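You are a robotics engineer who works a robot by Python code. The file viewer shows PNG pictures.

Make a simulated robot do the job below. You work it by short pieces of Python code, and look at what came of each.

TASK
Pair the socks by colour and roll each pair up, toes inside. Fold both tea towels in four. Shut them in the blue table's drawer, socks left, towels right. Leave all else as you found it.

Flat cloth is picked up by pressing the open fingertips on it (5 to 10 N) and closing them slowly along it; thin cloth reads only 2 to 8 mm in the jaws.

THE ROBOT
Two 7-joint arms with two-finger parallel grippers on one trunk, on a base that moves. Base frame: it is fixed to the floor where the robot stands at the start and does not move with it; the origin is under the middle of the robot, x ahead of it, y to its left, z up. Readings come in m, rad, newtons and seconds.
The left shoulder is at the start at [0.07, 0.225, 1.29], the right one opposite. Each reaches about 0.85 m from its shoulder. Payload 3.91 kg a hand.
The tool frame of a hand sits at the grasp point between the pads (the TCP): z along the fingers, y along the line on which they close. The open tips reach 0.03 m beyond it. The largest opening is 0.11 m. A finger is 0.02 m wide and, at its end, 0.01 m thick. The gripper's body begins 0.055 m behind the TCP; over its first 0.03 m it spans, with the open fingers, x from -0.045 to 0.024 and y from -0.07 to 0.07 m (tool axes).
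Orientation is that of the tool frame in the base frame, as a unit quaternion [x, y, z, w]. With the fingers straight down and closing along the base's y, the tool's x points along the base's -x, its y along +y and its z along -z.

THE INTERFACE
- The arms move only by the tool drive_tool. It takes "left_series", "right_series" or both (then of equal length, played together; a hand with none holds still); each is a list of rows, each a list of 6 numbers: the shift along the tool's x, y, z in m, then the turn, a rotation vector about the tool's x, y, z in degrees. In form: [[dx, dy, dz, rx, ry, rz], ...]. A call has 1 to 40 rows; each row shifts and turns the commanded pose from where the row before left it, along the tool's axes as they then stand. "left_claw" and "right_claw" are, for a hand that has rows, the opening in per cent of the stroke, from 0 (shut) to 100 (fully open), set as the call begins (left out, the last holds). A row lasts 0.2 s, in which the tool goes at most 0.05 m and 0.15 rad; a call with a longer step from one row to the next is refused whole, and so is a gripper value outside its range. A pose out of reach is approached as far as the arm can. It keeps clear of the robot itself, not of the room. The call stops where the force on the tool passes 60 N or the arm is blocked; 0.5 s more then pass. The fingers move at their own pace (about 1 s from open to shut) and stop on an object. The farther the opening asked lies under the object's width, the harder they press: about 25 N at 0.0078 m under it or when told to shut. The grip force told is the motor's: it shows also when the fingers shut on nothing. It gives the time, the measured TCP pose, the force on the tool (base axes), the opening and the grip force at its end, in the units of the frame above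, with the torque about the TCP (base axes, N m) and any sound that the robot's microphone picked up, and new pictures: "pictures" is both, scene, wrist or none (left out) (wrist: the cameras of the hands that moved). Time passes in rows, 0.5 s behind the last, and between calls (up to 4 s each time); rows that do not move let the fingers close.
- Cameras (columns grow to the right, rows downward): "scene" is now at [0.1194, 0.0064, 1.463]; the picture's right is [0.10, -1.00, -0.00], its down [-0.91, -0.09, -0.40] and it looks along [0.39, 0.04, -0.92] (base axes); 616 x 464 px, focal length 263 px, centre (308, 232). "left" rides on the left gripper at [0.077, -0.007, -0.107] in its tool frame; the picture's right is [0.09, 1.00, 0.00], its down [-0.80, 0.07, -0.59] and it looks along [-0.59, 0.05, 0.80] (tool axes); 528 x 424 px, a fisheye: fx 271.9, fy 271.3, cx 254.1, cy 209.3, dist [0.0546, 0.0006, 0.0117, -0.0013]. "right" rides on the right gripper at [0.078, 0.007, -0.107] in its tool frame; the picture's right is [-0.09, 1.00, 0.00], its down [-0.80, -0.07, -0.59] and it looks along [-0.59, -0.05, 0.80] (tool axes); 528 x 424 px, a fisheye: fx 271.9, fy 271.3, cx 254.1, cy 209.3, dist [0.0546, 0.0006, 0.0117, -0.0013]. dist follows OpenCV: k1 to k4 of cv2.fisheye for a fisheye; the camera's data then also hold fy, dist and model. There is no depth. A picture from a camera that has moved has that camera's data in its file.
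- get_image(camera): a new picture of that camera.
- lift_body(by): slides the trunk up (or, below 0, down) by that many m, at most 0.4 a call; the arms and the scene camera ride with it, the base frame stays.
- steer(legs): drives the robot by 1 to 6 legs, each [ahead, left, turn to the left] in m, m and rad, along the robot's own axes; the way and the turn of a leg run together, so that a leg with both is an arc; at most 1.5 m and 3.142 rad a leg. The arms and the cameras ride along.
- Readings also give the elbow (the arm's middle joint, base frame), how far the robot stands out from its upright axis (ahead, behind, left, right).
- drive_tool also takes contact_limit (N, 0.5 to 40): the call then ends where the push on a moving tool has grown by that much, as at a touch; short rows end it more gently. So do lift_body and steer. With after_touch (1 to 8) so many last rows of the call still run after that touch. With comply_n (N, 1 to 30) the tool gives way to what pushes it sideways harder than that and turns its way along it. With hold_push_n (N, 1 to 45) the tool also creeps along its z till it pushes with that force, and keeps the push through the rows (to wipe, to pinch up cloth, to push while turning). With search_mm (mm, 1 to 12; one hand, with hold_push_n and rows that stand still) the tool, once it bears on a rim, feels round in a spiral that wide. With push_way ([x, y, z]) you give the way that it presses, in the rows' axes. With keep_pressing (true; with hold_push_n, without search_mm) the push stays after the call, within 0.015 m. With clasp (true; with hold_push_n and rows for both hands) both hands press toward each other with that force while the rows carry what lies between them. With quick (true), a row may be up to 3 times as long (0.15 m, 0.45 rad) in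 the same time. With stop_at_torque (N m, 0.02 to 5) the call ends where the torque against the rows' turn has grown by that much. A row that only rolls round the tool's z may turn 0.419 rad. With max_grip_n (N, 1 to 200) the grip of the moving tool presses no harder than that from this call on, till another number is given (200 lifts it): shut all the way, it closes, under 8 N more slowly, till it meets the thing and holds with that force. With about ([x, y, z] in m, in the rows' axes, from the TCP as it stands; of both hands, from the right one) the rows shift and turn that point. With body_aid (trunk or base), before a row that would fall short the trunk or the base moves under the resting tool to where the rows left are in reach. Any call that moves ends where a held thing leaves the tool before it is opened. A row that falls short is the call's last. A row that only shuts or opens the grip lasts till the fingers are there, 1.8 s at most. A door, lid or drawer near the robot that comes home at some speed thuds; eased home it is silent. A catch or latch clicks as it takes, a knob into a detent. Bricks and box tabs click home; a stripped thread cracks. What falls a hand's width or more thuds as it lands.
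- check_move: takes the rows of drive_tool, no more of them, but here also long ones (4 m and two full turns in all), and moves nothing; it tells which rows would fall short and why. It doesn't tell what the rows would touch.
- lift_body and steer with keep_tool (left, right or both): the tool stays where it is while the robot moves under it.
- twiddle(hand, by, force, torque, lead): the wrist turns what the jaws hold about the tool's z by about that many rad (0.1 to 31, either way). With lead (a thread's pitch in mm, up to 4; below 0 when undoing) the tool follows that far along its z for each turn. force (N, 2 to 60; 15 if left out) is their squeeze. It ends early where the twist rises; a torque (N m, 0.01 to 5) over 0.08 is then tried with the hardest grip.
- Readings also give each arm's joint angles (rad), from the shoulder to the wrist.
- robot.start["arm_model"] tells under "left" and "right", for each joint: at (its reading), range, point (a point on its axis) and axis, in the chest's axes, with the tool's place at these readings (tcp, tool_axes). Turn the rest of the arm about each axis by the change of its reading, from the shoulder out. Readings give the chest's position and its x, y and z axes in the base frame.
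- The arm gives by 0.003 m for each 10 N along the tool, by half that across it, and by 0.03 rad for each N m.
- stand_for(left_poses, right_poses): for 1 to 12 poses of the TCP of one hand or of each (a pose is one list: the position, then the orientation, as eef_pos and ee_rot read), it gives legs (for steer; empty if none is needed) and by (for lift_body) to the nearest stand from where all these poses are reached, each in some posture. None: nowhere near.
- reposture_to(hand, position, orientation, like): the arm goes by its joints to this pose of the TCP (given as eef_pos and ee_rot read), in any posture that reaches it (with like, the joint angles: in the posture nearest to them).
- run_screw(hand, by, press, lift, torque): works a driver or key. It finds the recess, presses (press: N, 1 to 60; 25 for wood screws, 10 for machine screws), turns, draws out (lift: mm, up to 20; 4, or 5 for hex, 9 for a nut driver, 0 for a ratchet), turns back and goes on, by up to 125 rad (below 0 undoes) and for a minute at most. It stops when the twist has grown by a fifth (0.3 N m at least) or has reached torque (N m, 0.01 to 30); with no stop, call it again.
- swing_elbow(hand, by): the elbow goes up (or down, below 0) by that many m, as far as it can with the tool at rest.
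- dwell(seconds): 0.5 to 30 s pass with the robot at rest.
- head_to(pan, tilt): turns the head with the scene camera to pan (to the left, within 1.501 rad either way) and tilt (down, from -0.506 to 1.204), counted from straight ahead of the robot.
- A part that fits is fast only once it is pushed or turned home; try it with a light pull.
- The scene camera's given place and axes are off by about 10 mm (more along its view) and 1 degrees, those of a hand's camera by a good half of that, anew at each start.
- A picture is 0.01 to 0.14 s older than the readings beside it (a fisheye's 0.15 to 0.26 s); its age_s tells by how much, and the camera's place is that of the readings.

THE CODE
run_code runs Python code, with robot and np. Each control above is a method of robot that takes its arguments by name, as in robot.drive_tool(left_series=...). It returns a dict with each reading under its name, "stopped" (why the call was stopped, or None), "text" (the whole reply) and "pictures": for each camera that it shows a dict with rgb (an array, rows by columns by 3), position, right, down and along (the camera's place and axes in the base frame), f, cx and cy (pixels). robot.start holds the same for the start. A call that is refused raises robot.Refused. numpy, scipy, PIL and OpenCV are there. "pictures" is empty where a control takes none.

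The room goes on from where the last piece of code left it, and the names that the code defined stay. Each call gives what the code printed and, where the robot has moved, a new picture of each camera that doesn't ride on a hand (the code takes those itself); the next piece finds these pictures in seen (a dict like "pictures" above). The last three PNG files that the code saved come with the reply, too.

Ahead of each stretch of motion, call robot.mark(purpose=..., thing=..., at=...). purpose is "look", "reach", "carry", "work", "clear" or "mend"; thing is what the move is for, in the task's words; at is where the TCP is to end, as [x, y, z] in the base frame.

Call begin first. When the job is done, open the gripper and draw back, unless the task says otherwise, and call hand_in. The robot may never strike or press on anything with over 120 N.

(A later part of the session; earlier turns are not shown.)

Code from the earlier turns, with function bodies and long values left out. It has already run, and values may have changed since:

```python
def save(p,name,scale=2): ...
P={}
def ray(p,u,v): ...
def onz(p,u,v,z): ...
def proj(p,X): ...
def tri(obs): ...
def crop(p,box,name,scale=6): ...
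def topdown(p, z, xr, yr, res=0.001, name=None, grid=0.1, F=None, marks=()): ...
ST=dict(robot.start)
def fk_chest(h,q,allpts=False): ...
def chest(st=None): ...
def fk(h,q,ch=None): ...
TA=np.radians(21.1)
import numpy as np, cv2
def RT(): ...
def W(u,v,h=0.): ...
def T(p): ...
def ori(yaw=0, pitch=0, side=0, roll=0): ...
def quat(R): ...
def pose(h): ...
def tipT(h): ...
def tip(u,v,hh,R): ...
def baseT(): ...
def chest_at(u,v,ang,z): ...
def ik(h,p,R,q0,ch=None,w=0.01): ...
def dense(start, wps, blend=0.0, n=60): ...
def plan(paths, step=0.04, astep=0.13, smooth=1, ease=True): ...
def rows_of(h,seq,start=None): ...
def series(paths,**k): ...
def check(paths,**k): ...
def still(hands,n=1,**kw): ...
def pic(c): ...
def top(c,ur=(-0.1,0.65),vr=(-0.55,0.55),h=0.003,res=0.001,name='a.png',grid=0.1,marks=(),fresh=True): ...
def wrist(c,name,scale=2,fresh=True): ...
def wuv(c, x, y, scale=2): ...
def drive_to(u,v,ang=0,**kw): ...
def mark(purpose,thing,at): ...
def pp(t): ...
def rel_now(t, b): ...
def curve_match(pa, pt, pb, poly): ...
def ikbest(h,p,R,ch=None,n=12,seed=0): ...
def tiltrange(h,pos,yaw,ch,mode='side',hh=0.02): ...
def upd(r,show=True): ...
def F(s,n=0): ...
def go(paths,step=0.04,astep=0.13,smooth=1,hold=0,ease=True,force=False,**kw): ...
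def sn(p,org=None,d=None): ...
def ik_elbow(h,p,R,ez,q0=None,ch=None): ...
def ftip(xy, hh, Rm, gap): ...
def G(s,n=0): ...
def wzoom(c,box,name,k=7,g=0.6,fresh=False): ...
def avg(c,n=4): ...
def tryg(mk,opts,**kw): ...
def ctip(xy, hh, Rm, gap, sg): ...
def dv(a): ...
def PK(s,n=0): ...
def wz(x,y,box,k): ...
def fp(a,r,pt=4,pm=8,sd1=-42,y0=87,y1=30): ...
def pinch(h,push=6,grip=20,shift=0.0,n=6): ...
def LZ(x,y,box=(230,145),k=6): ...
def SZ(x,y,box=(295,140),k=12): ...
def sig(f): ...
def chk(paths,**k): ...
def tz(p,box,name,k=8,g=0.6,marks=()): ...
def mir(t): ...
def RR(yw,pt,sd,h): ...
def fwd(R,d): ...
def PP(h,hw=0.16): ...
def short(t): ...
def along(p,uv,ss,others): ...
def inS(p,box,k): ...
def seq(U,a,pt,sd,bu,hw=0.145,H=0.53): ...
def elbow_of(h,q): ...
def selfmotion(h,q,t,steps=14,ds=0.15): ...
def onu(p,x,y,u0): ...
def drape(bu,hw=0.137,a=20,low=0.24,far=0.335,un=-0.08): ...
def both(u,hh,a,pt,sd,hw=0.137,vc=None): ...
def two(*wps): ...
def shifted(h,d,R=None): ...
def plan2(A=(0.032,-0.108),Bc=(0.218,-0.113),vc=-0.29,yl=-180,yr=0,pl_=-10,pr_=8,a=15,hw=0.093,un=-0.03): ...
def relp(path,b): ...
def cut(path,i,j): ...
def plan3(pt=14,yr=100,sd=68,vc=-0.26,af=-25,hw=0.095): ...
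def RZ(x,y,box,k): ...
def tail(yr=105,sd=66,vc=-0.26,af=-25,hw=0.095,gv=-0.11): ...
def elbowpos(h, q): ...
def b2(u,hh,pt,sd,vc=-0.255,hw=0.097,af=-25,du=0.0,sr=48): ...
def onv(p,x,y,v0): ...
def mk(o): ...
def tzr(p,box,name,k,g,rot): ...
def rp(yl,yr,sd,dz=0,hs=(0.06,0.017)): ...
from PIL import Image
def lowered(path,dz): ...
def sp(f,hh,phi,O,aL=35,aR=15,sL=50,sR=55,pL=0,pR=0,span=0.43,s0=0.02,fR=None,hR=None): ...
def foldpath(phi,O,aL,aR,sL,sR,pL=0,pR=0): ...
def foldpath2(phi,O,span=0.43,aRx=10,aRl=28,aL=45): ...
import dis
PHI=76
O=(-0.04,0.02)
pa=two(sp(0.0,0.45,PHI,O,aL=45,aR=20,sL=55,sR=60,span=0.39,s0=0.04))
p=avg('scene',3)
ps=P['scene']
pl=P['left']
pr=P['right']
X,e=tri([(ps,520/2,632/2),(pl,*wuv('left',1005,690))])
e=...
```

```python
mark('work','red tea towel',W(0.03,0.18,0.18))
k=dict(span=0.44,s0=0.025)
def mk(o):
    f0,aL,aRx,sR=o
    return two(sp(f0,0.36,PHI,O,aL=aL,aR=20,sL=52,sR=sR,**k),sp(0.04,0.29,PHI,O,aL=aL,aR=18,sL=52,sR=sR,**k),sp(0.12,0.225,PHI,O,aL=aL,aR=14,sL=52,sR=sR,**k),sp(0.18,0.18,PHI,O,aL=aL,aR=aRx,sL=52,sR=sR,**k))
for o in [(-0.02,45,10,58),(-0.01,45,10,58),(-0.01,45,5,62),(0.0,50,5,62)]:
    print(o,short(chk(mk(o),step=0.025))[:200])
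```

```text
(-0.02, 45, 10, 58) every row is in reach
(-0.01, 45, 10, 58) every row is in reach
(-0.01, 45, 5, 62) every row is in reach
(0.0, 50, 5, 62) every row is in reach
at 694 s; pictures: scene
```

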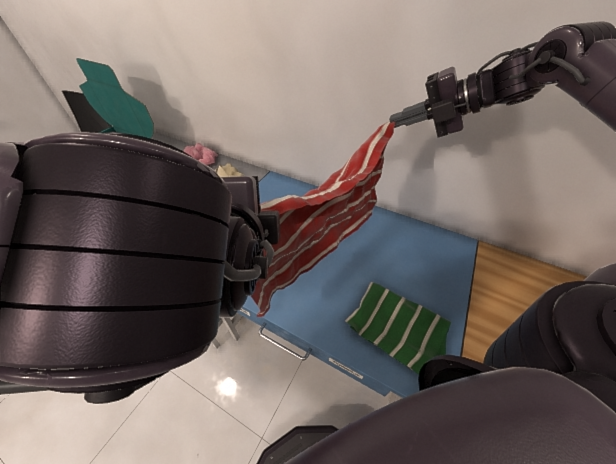

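```python
r=go(mk((-0.02,45,10,58)),step=0.025)
p=avg('scene',3); Image.fromarray(p['rgb']).resize((1232,928),Image.LANCZOS).save('a.png')
top('scene',ur=(-0.15,0.6),vr=(-0.4,0.4),h=0.012,name='b.png')
wrist('right','c.png')
```

```text
t=697.6 stop=None | l tip [0.028, 0.188, 0.18] F[0.1, 0.2, 3.1] gap 0.0023 g25 | r tip [0.456, 0.083, 0.18] F[-5.3, 3.0, 2.1] gap 0.0021 g25
at 698 s; pictures: scene, a.png, b.png, c.png
```

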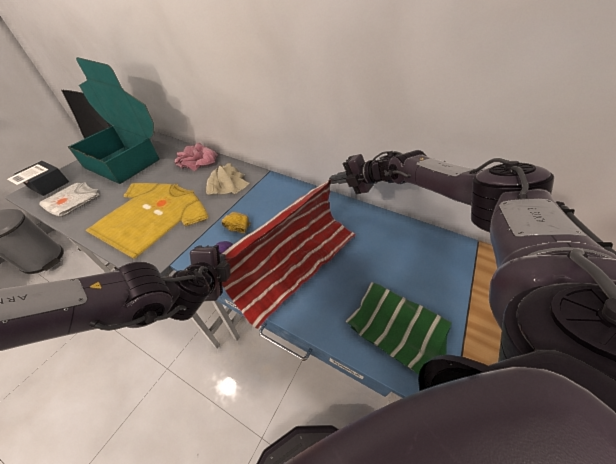

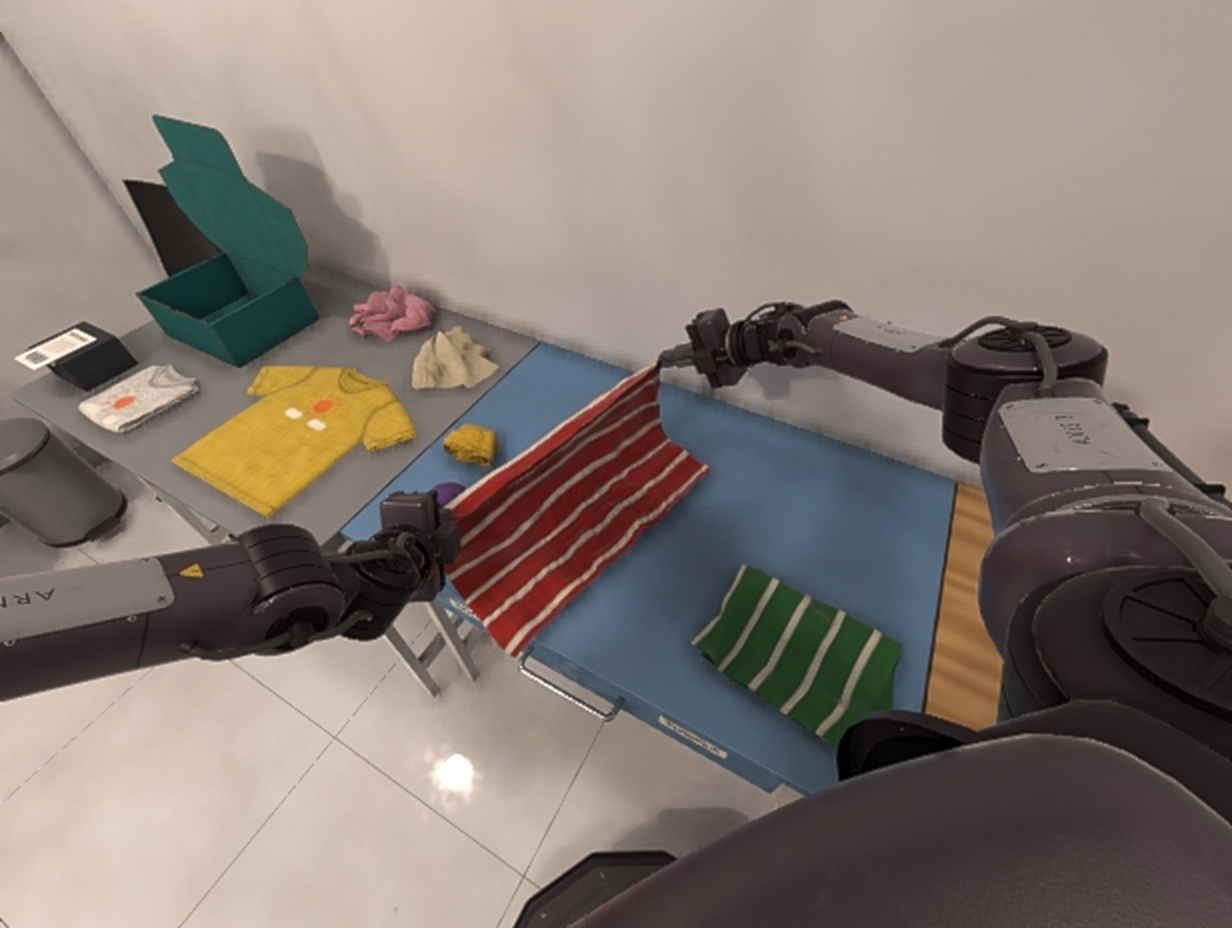

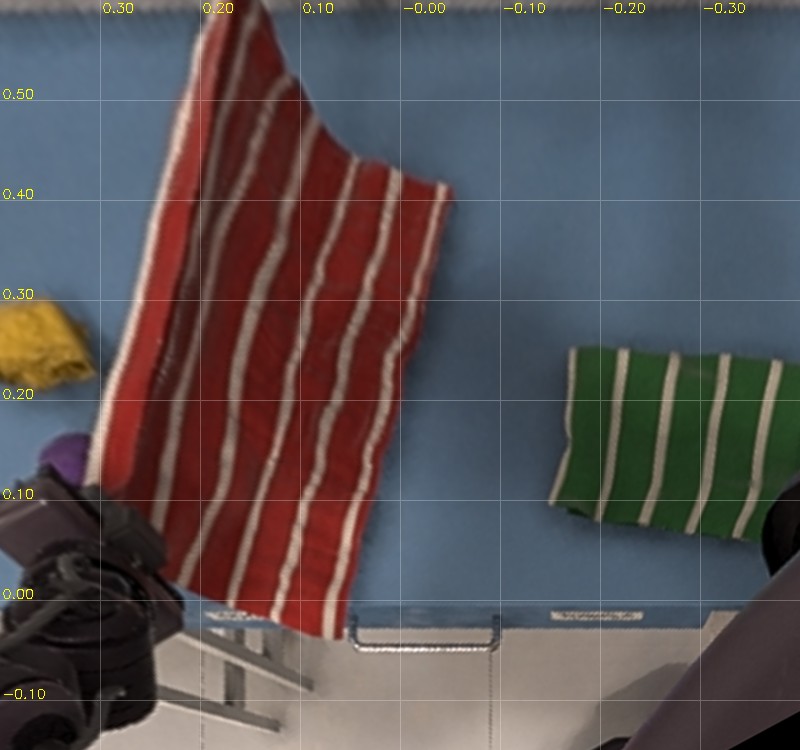

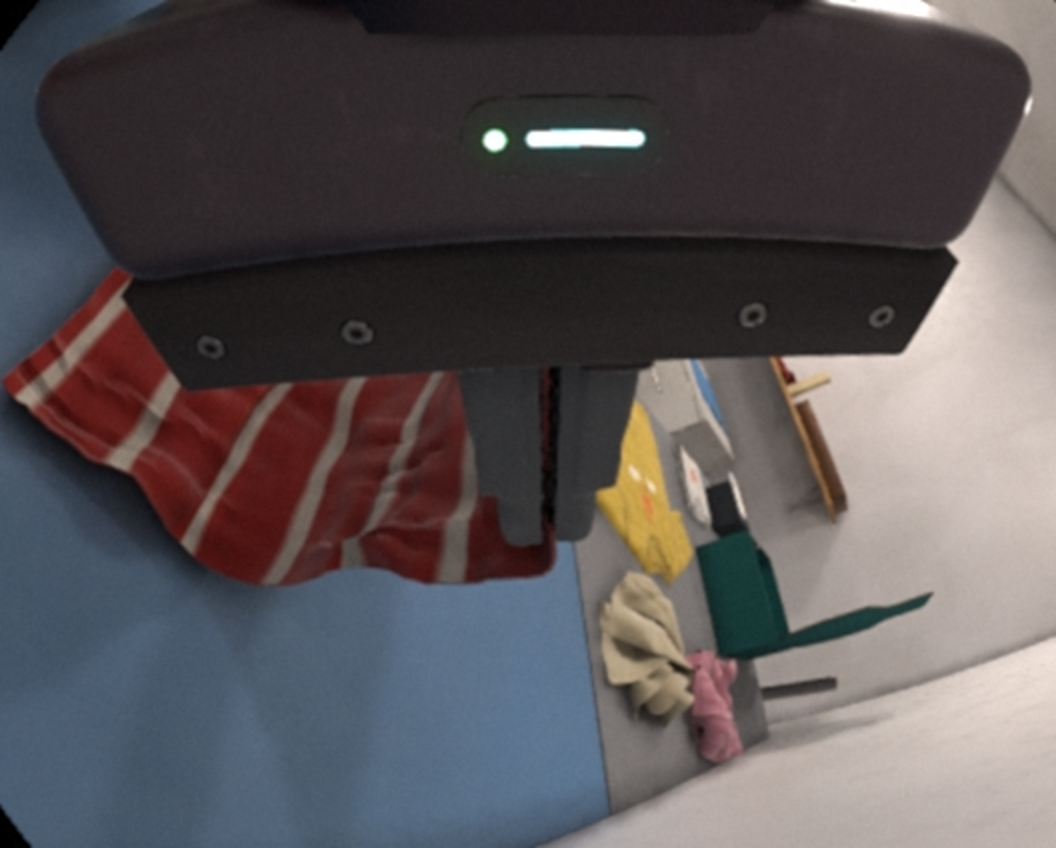

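```python
k=dict(span=0.437,s0=0.022)
pa=two(sp(0.135,0.168,PHI,O,aL=45,aR=16,sL=52,sR=56,**k),sp(0.095,0.13,PHI,O,aL=45,aR=22,sL=50,sR=54,**k),sp(0.066,0.075,PHI,O,aL=42,aR=28,sL=48,sR=52,**k))
print(short(chk(pa,step=0.02)))
r=go(pa,step=0.02)
p=avg('scene',3); crop(p,(170,150,400,360),'a.png',5)
wrist('left','b.png'); wrist('right','c.png')
```

```text
every row is in reach
t=701.2 stop=None | l tip [-0.003, 0.08, 0.075] F[-1.2, 0.9, 0.1] gap 0.0023 g24 | r tip [0.423, -0.027, 0.074] F[-3.4, 2.4, 3.5] gap 0.0021 g25
at 701 s; pictures: scene, a.png, b.png, c.png
```

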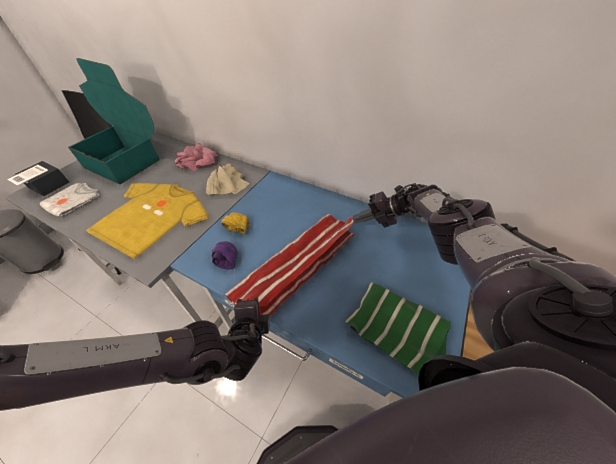

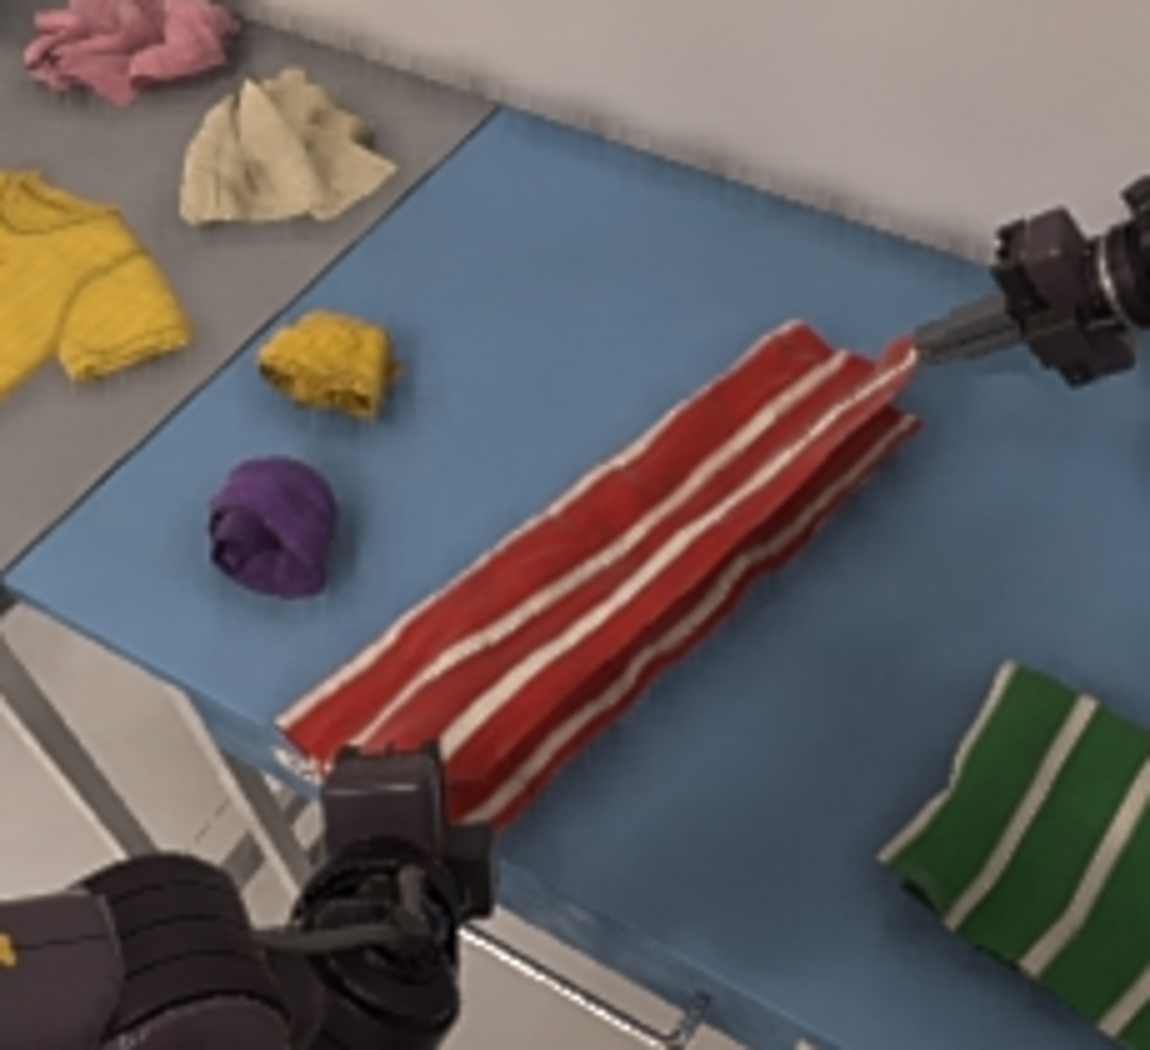

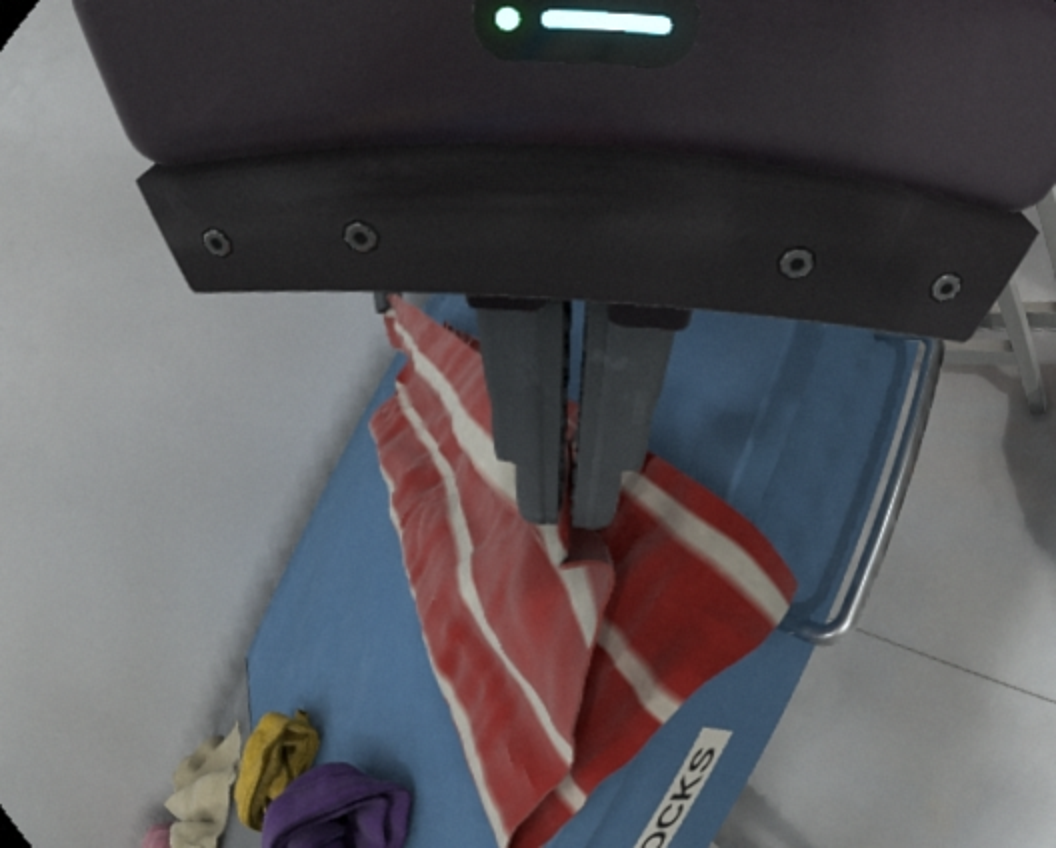

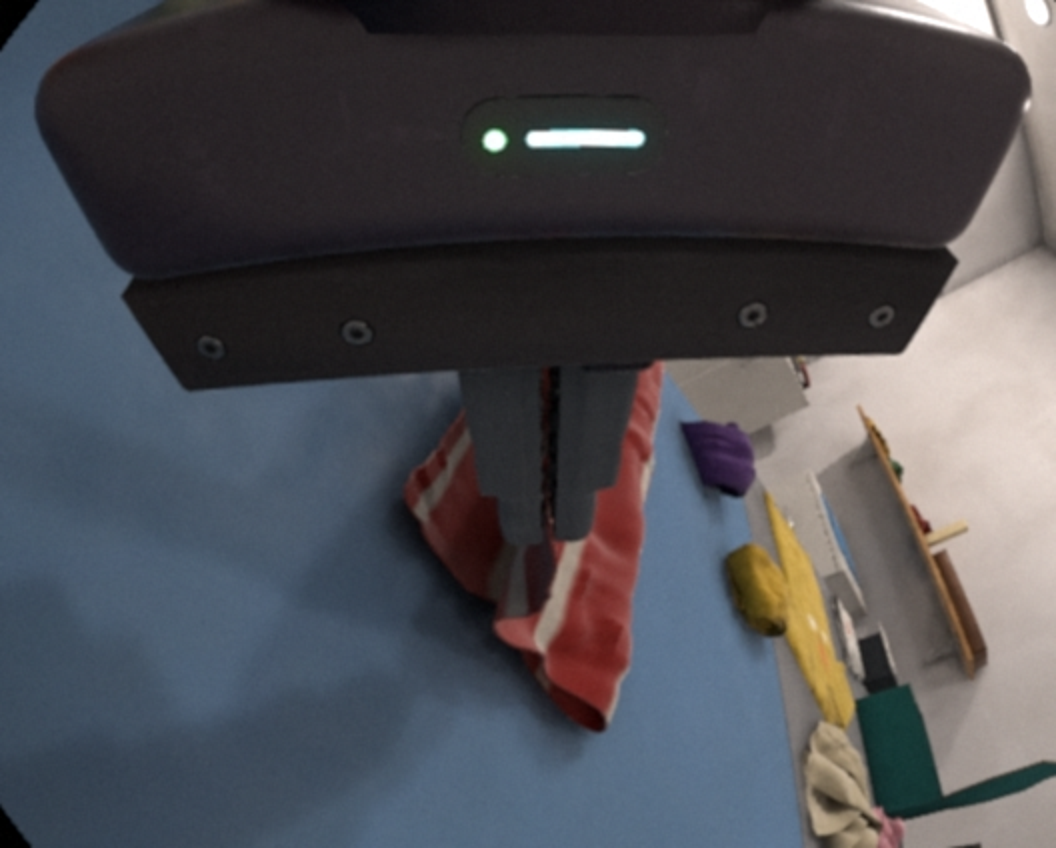

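```python
pl=P['left']; pr=P['right']; ps=P['scene']
def onh(p,x,y,hh): return np.round(T(onz(p,x,y,0.75+hh)),4)
for hh in (0.002,0.012):
    print(hh,'near',onh(pl,*wuv('left',797,590),hh),'nearfold',onh(pl,*wuv('left',508,846),hh+0.008),'far',onh(pr,*wuv('right',405,492),hh),'farfold',onh(pr,*wuv('right',602,728),hh+0.008))
print('scene far',onh(ps,170+920/5,150+425/5,0.012),'farfold',onh(ps,170+800/5,150+322/5,0.025),'nearfold',onh(ps,170+277/5,150+720/5,0.02))
X,e=tri([(ps,170+920/5,150+425/5),(pr,*wuv('right',405,492))]); print(T(X),e)
tz(pl,(220,150,340,320),'a.png',k=6); tz(pr,(220,150,340,340),'b.png',k=6)
```

```text
0.002 near [-0.0457  0.0728  0.002 ] nearfold [0.006  0.2123 0.01  ] far [ 0.3893 -0.0303  0.002 ] farfold [0.4478 0.0986 0.01  ]
0.012 near [-0.0512  0.0736  0.012 ] nearfold [-0.0032  0.2039  0.02  ] far [ 0.3984 -0.0361  0.012 ] farfold [0.4533 0.0833 0.02  ]
scene far [ 0.4066 -0.0513  0.012 ] farfold [0.4483 0.0652 0.025 ] nearfold [-0.0007  0.2     0.02  ]
[ 0.4045 -0.0465  0.018 ] [array([-1.2, -1.2]), array([7.3, 4.6])]
at 701 s; pictures: a.png, b.png
```

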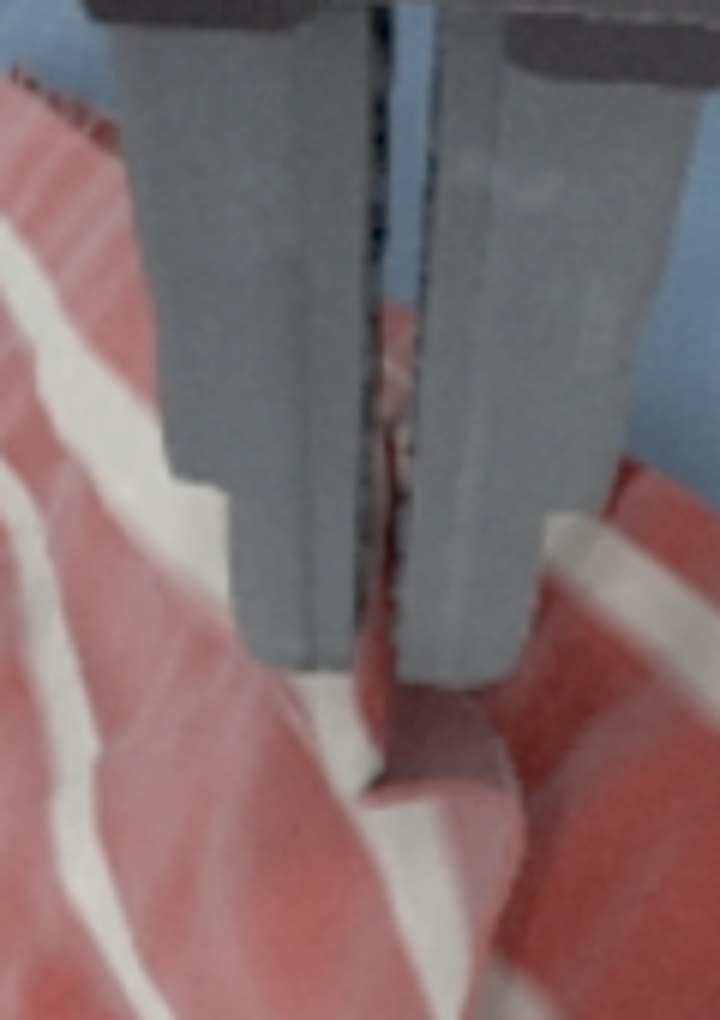

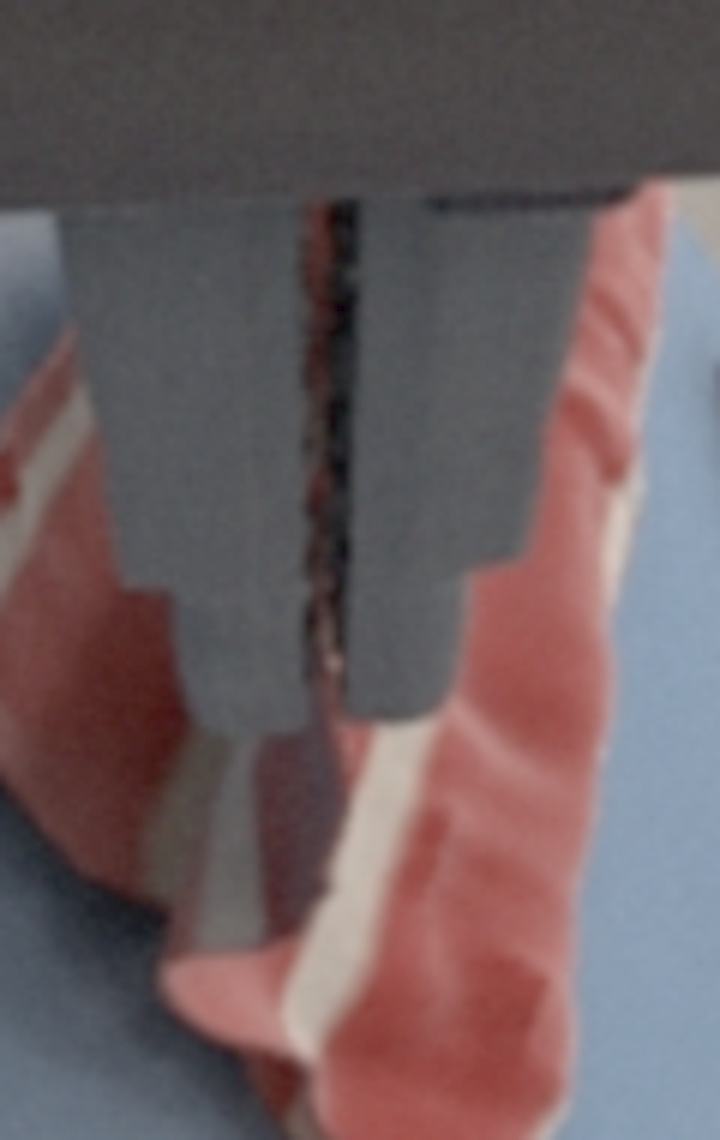

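```python
for nm,xy in [('kink',(563,563)),('c',(610,575)),('stripe1 end',(595,645)),('stripe2 end',(572,760)),('low stripe1',(785,615)),('low2',(670,715)),('low3',(578,805))]:
    print(nm,[onh(pl,*wuv('left',*xy),hh)[:2].tolist() for hh in (0.01,0.03,0.05,0.07)])
for nm,xy in [('Rc',(497,628)),('Rs1',(541,650)),('Rs2',(602,728))]:
    print(nm,[onh(pr,*wuv('right',*xy),hh)[:2].tolist() for hh in (0.02,0.035,0.05,0.07)])
X,e=tri([(ps,170+842/5,150+353/5),(pr,*wuv('right',541,650))]); print('far stripe2 end',T(X),e)
tz(pl,(230,220,420,424),'a.png',k=5); tz(pr,(180,200,340,380),'b.png',k=6); crop(ps,(310,195,380,255),'c.png',14)
```

```text
kink [[0.0594, 0.1017], [0.0339, 0.0994], [0.0084, 0.0972], [-0.0171, 0.0949]]
c [[0.0284, 0.096], [0.007, 0.0945], [-0.0144, 0.093], [-0.0358, 0.0915]]
stripe1 end [[0.018, 0.1228], [-0.0021, 0.1178], [-0.0221, 0.1127], [-0.0421, 0.1077]]
stripe2 end [[-0.0, 0.1641], [-0.0177, 0.1536], [-0.0353, 0.1431], [-0.053, 0.1327]]
low stripe1 [[-0.0499, 0.0817], [-0.061, 0.0821], [-0.0721, 0.0825], [-0.0832, 0.0828]]
low2 [[-0.0283, 0.1271], [-0.0423, 0.1215], [-0.0562, 0.1159], [-0.0701, 0.1103]]
low3 [[-0.0133, 0.175], [-0.0292, 0.1631], [-0.0451, 0.1512], [-0.061, 0.1393]]
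Rc [[0.4339, 0.0128], [0.4443, -0.002], [0.4547, -0.0169], [0.4687, -0.0367]]
Rs1 [[0.4324, 0.0389], [0.443, 0.0211], [0.4536, 0.0032], [0.4677, -0.0205]]
Rs2 [[0.4533, 0.0833], [0.4615, 0.0605], [0.4697, 0.0376], [0.4807, 0.0071]]
far stripe2 end [0.4365 0.0269 0.0257] [array([-0.4, -0.9]), array([4.3, 2.4])]
at 701 s; pictures: a.png, b.png, c.png
```

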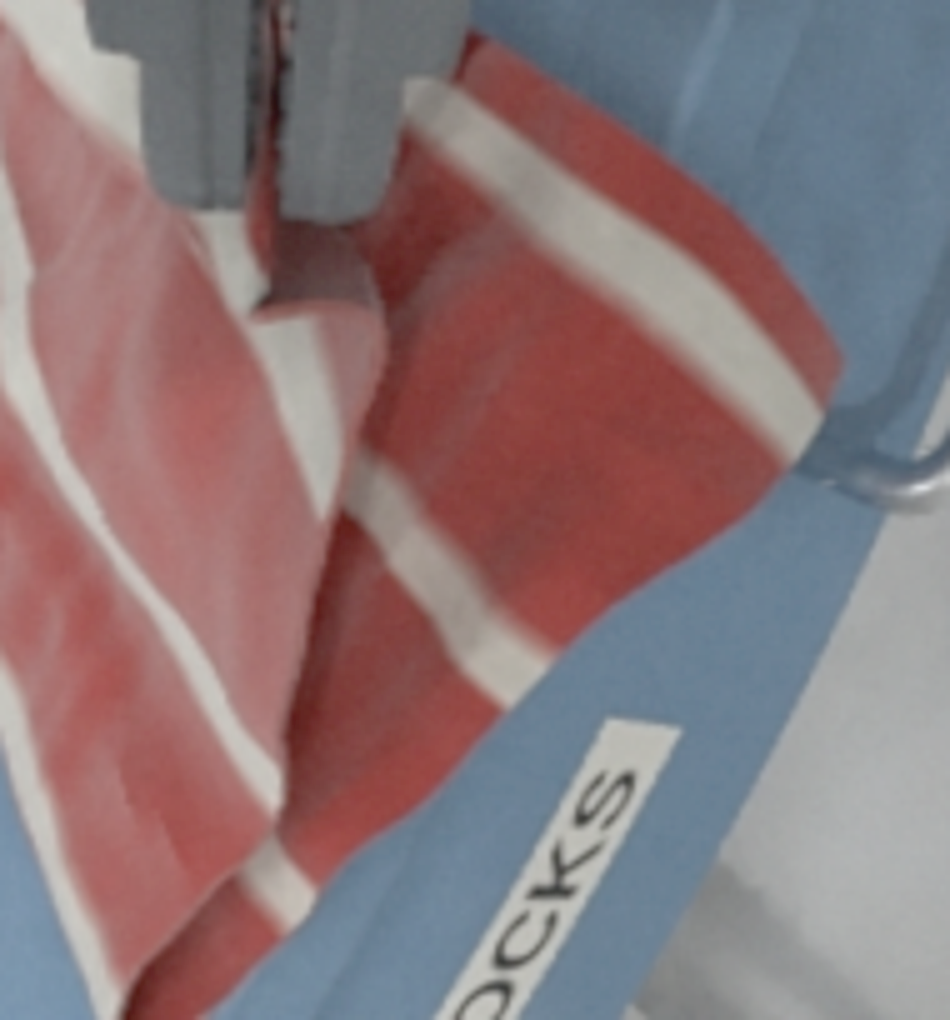

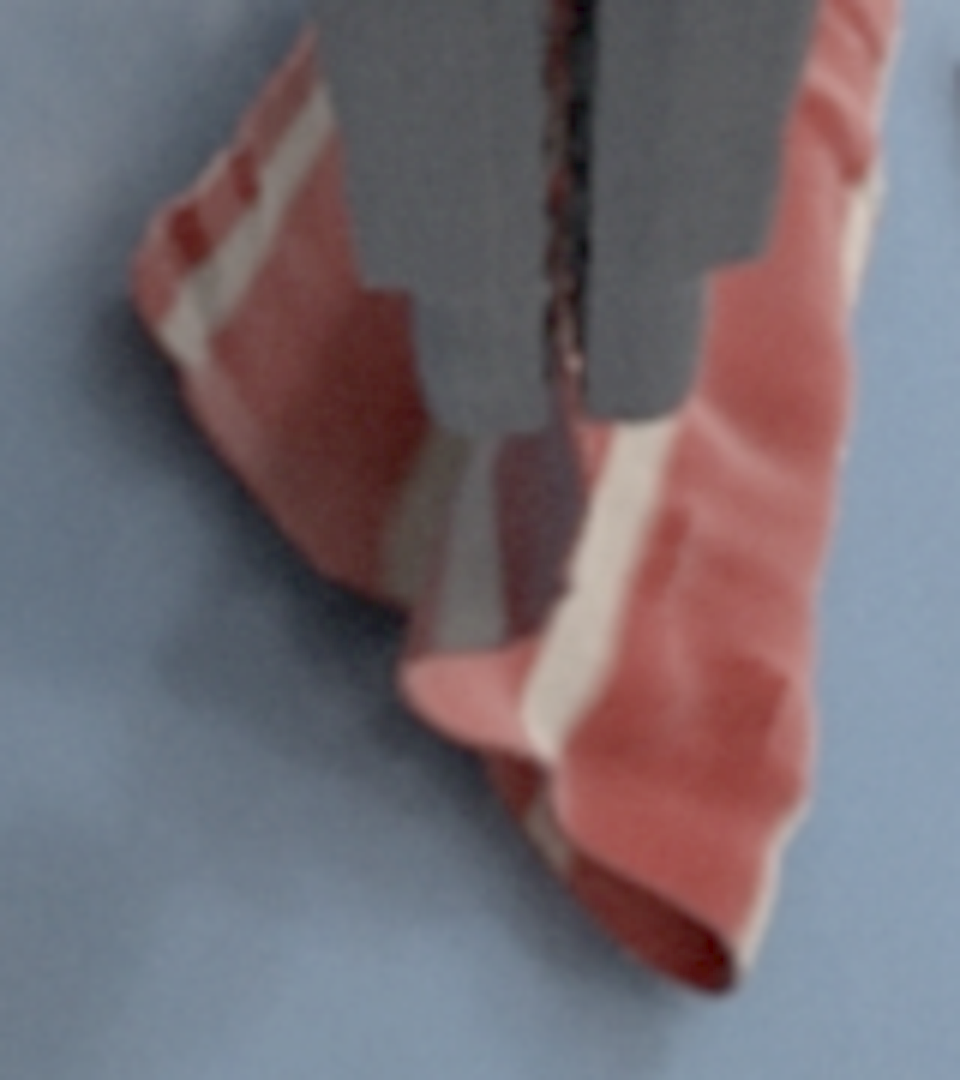

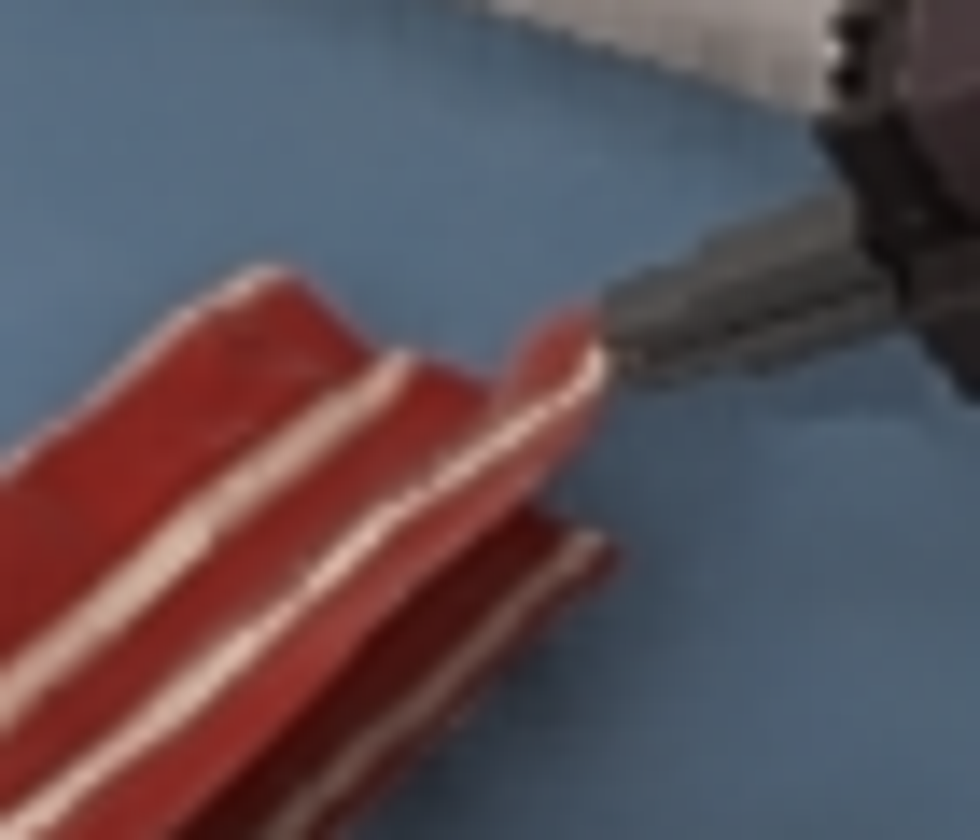

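```python
ps=avg('scene',8)
im=np.array(Image.fromarray(ps['rgb']).crop((220,205,365,325)).resize((145*9,120*9),Image.BICUBIC)).astype(float)
Image.fromarray((255*(im/255)**0.6).astype(np.uint8)).save('a.png')
def r6(x,y): return LZ(x,y,(180,200,340,380),6)
for nm,xy in [('corner',(135,275)),('G',(185,345)),('F',(395,590)),('E',(545,850)),('apex',(720,990))]:
    print(nm,onh(pr,*r6(*xy),0.012))
pl=avg('left',4); tz(pl,(170,130,330,300),'b.png',k=6)
```

```text
corner [ 0.3982 -0.0364  0.012 ]
G [ 0.4026 -0.0265  0.012 ]
F [0.4164 0.0153 0.012 ]
E [0.4413 0.0499 0.012 ]
apex [0.4501 0.0935 0.012 ]
at 701 s; pictures: a.png, b.png
```

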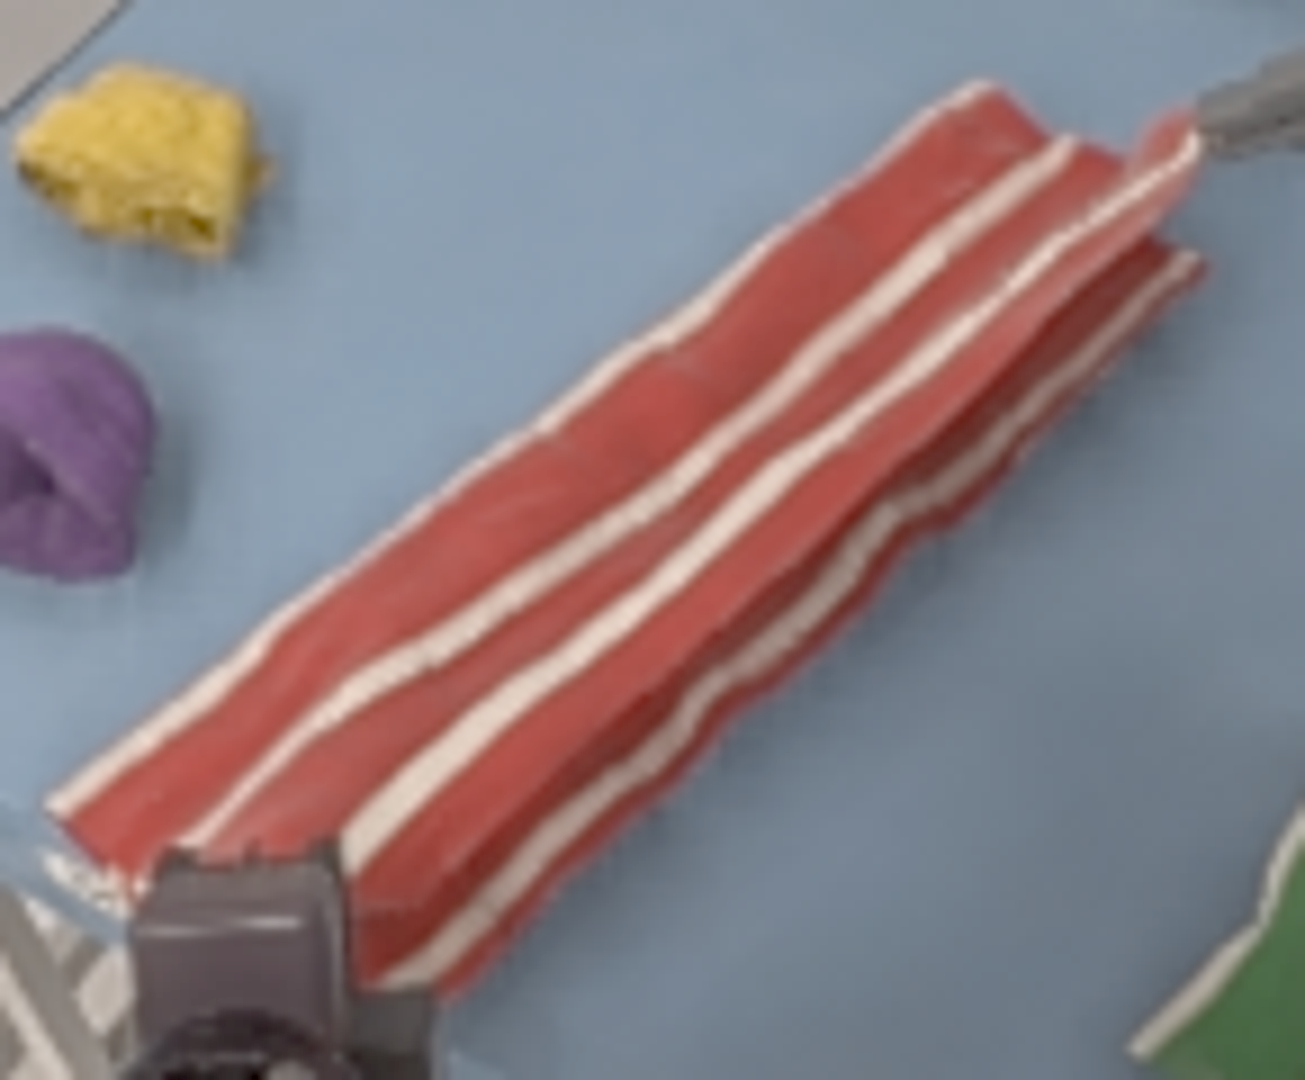

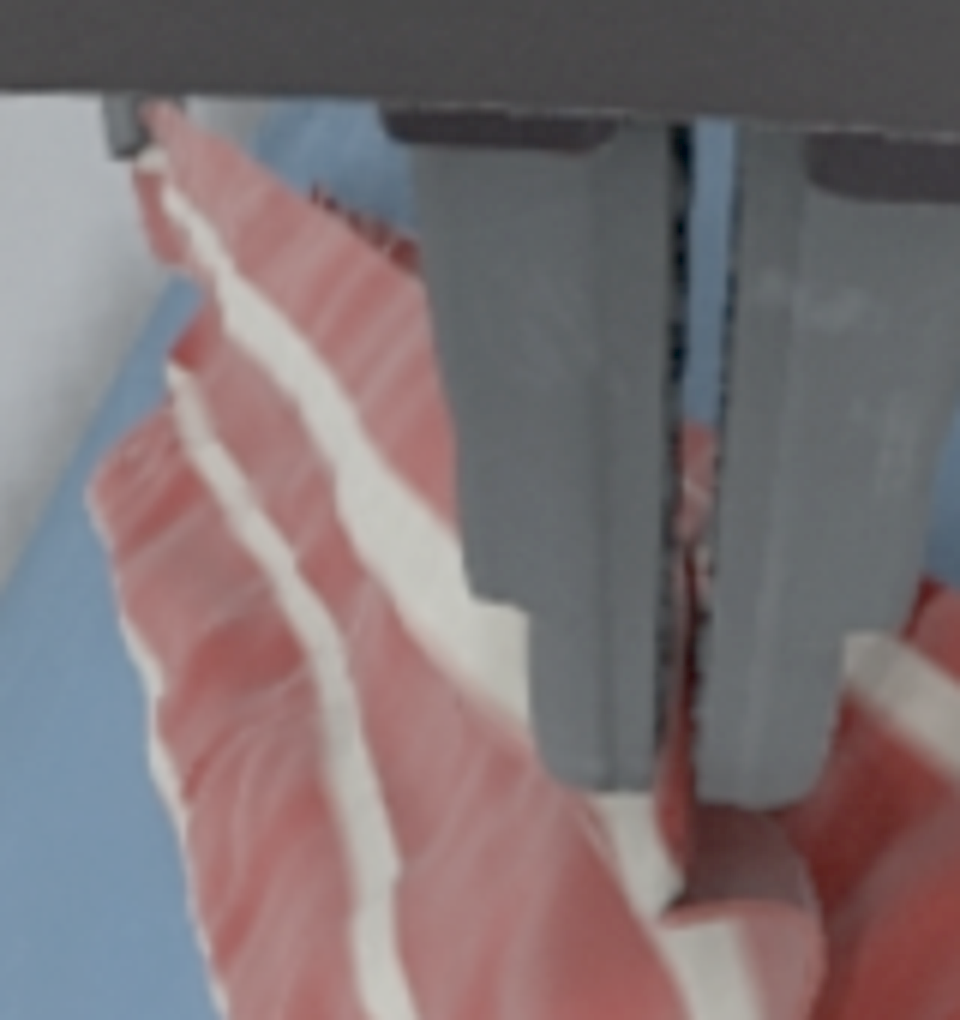

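```python
RL=ori(-90-42+PHI,0,48); RRr=ori(90+32+PHI,0,-50)
land={'left':[tip(-0.015,0.080,0.026,RL)],'right':[tip(0.410,-0.028,0.027,RRr)]}
print(short(chk(land,step=0.012)))
r=go(land,step=0.012)
p=avg('scene',3); crop(p,(170,150,400,360),'a.png',5)
wrist('left','b.png'); wrist('right','c.png')
```

```text
right hand would fall short: row 2, 3, 4, 5 (row 2: the arm is stretched; short by 0.009 m and 0.017 rad; the last pose is in reach with the trunk moved by -0.15 m; with body_aid the robot looks for a place from which the rows are in reach)
Traceback (most recent call last):
  File "code294", line 4, in <module>
    r=go(land,step=0.012)
  File "code22", line 7, in go
    if 'every row' not in r['text']: raise RuntimeError('not moved: '+r['text'])
                                     ^^^^^^^^^^^^^^^^^^^^^^^^^^^^^^^^^^^^^^^^^^^
RuntimeError: not moved: right hand would fall short: row 2, 3, 4, 5 (row 2: the arm is stretched; short by 0.009 m and 0.017 rad; the last pose is in reach with the trunk moved by -0.15 m; with body_aid the robot looks for a place from which the rows are in reach)
at 701 s; pictures: scene
```

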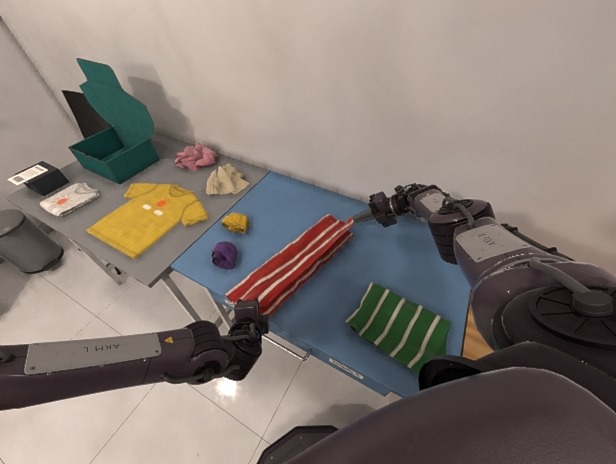

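```python
def mk(a): return {'left':[tip(-0.015,0.080,0.026,RL)],'right':[tip(0.410,-0.028,0.027,ori(90+a+PHI,0,-50))]}
r,a=tryg(mk,[26,23,20,16,12],step=0.012)
RRr=ori(90+a+PHI,0,-50)
p=avg('scene',3); crop(p,(170,150,400,360),'a.png',5)
wrist('left','b.png'); wrist('right','c.png')
```

```text
option 23
t=703.0 stop=None | l tip [-0.015, 0.081, 0.027] F[-0.3, 0.7, -0.6] gap 0.0023 g25 | r tip [0.41, -0.028, 0.027] F[-1.4, 2.6, 2.5] gap 0.0021 g25
at 703 s; pictures: scene, a.png, b.png, c.png
```

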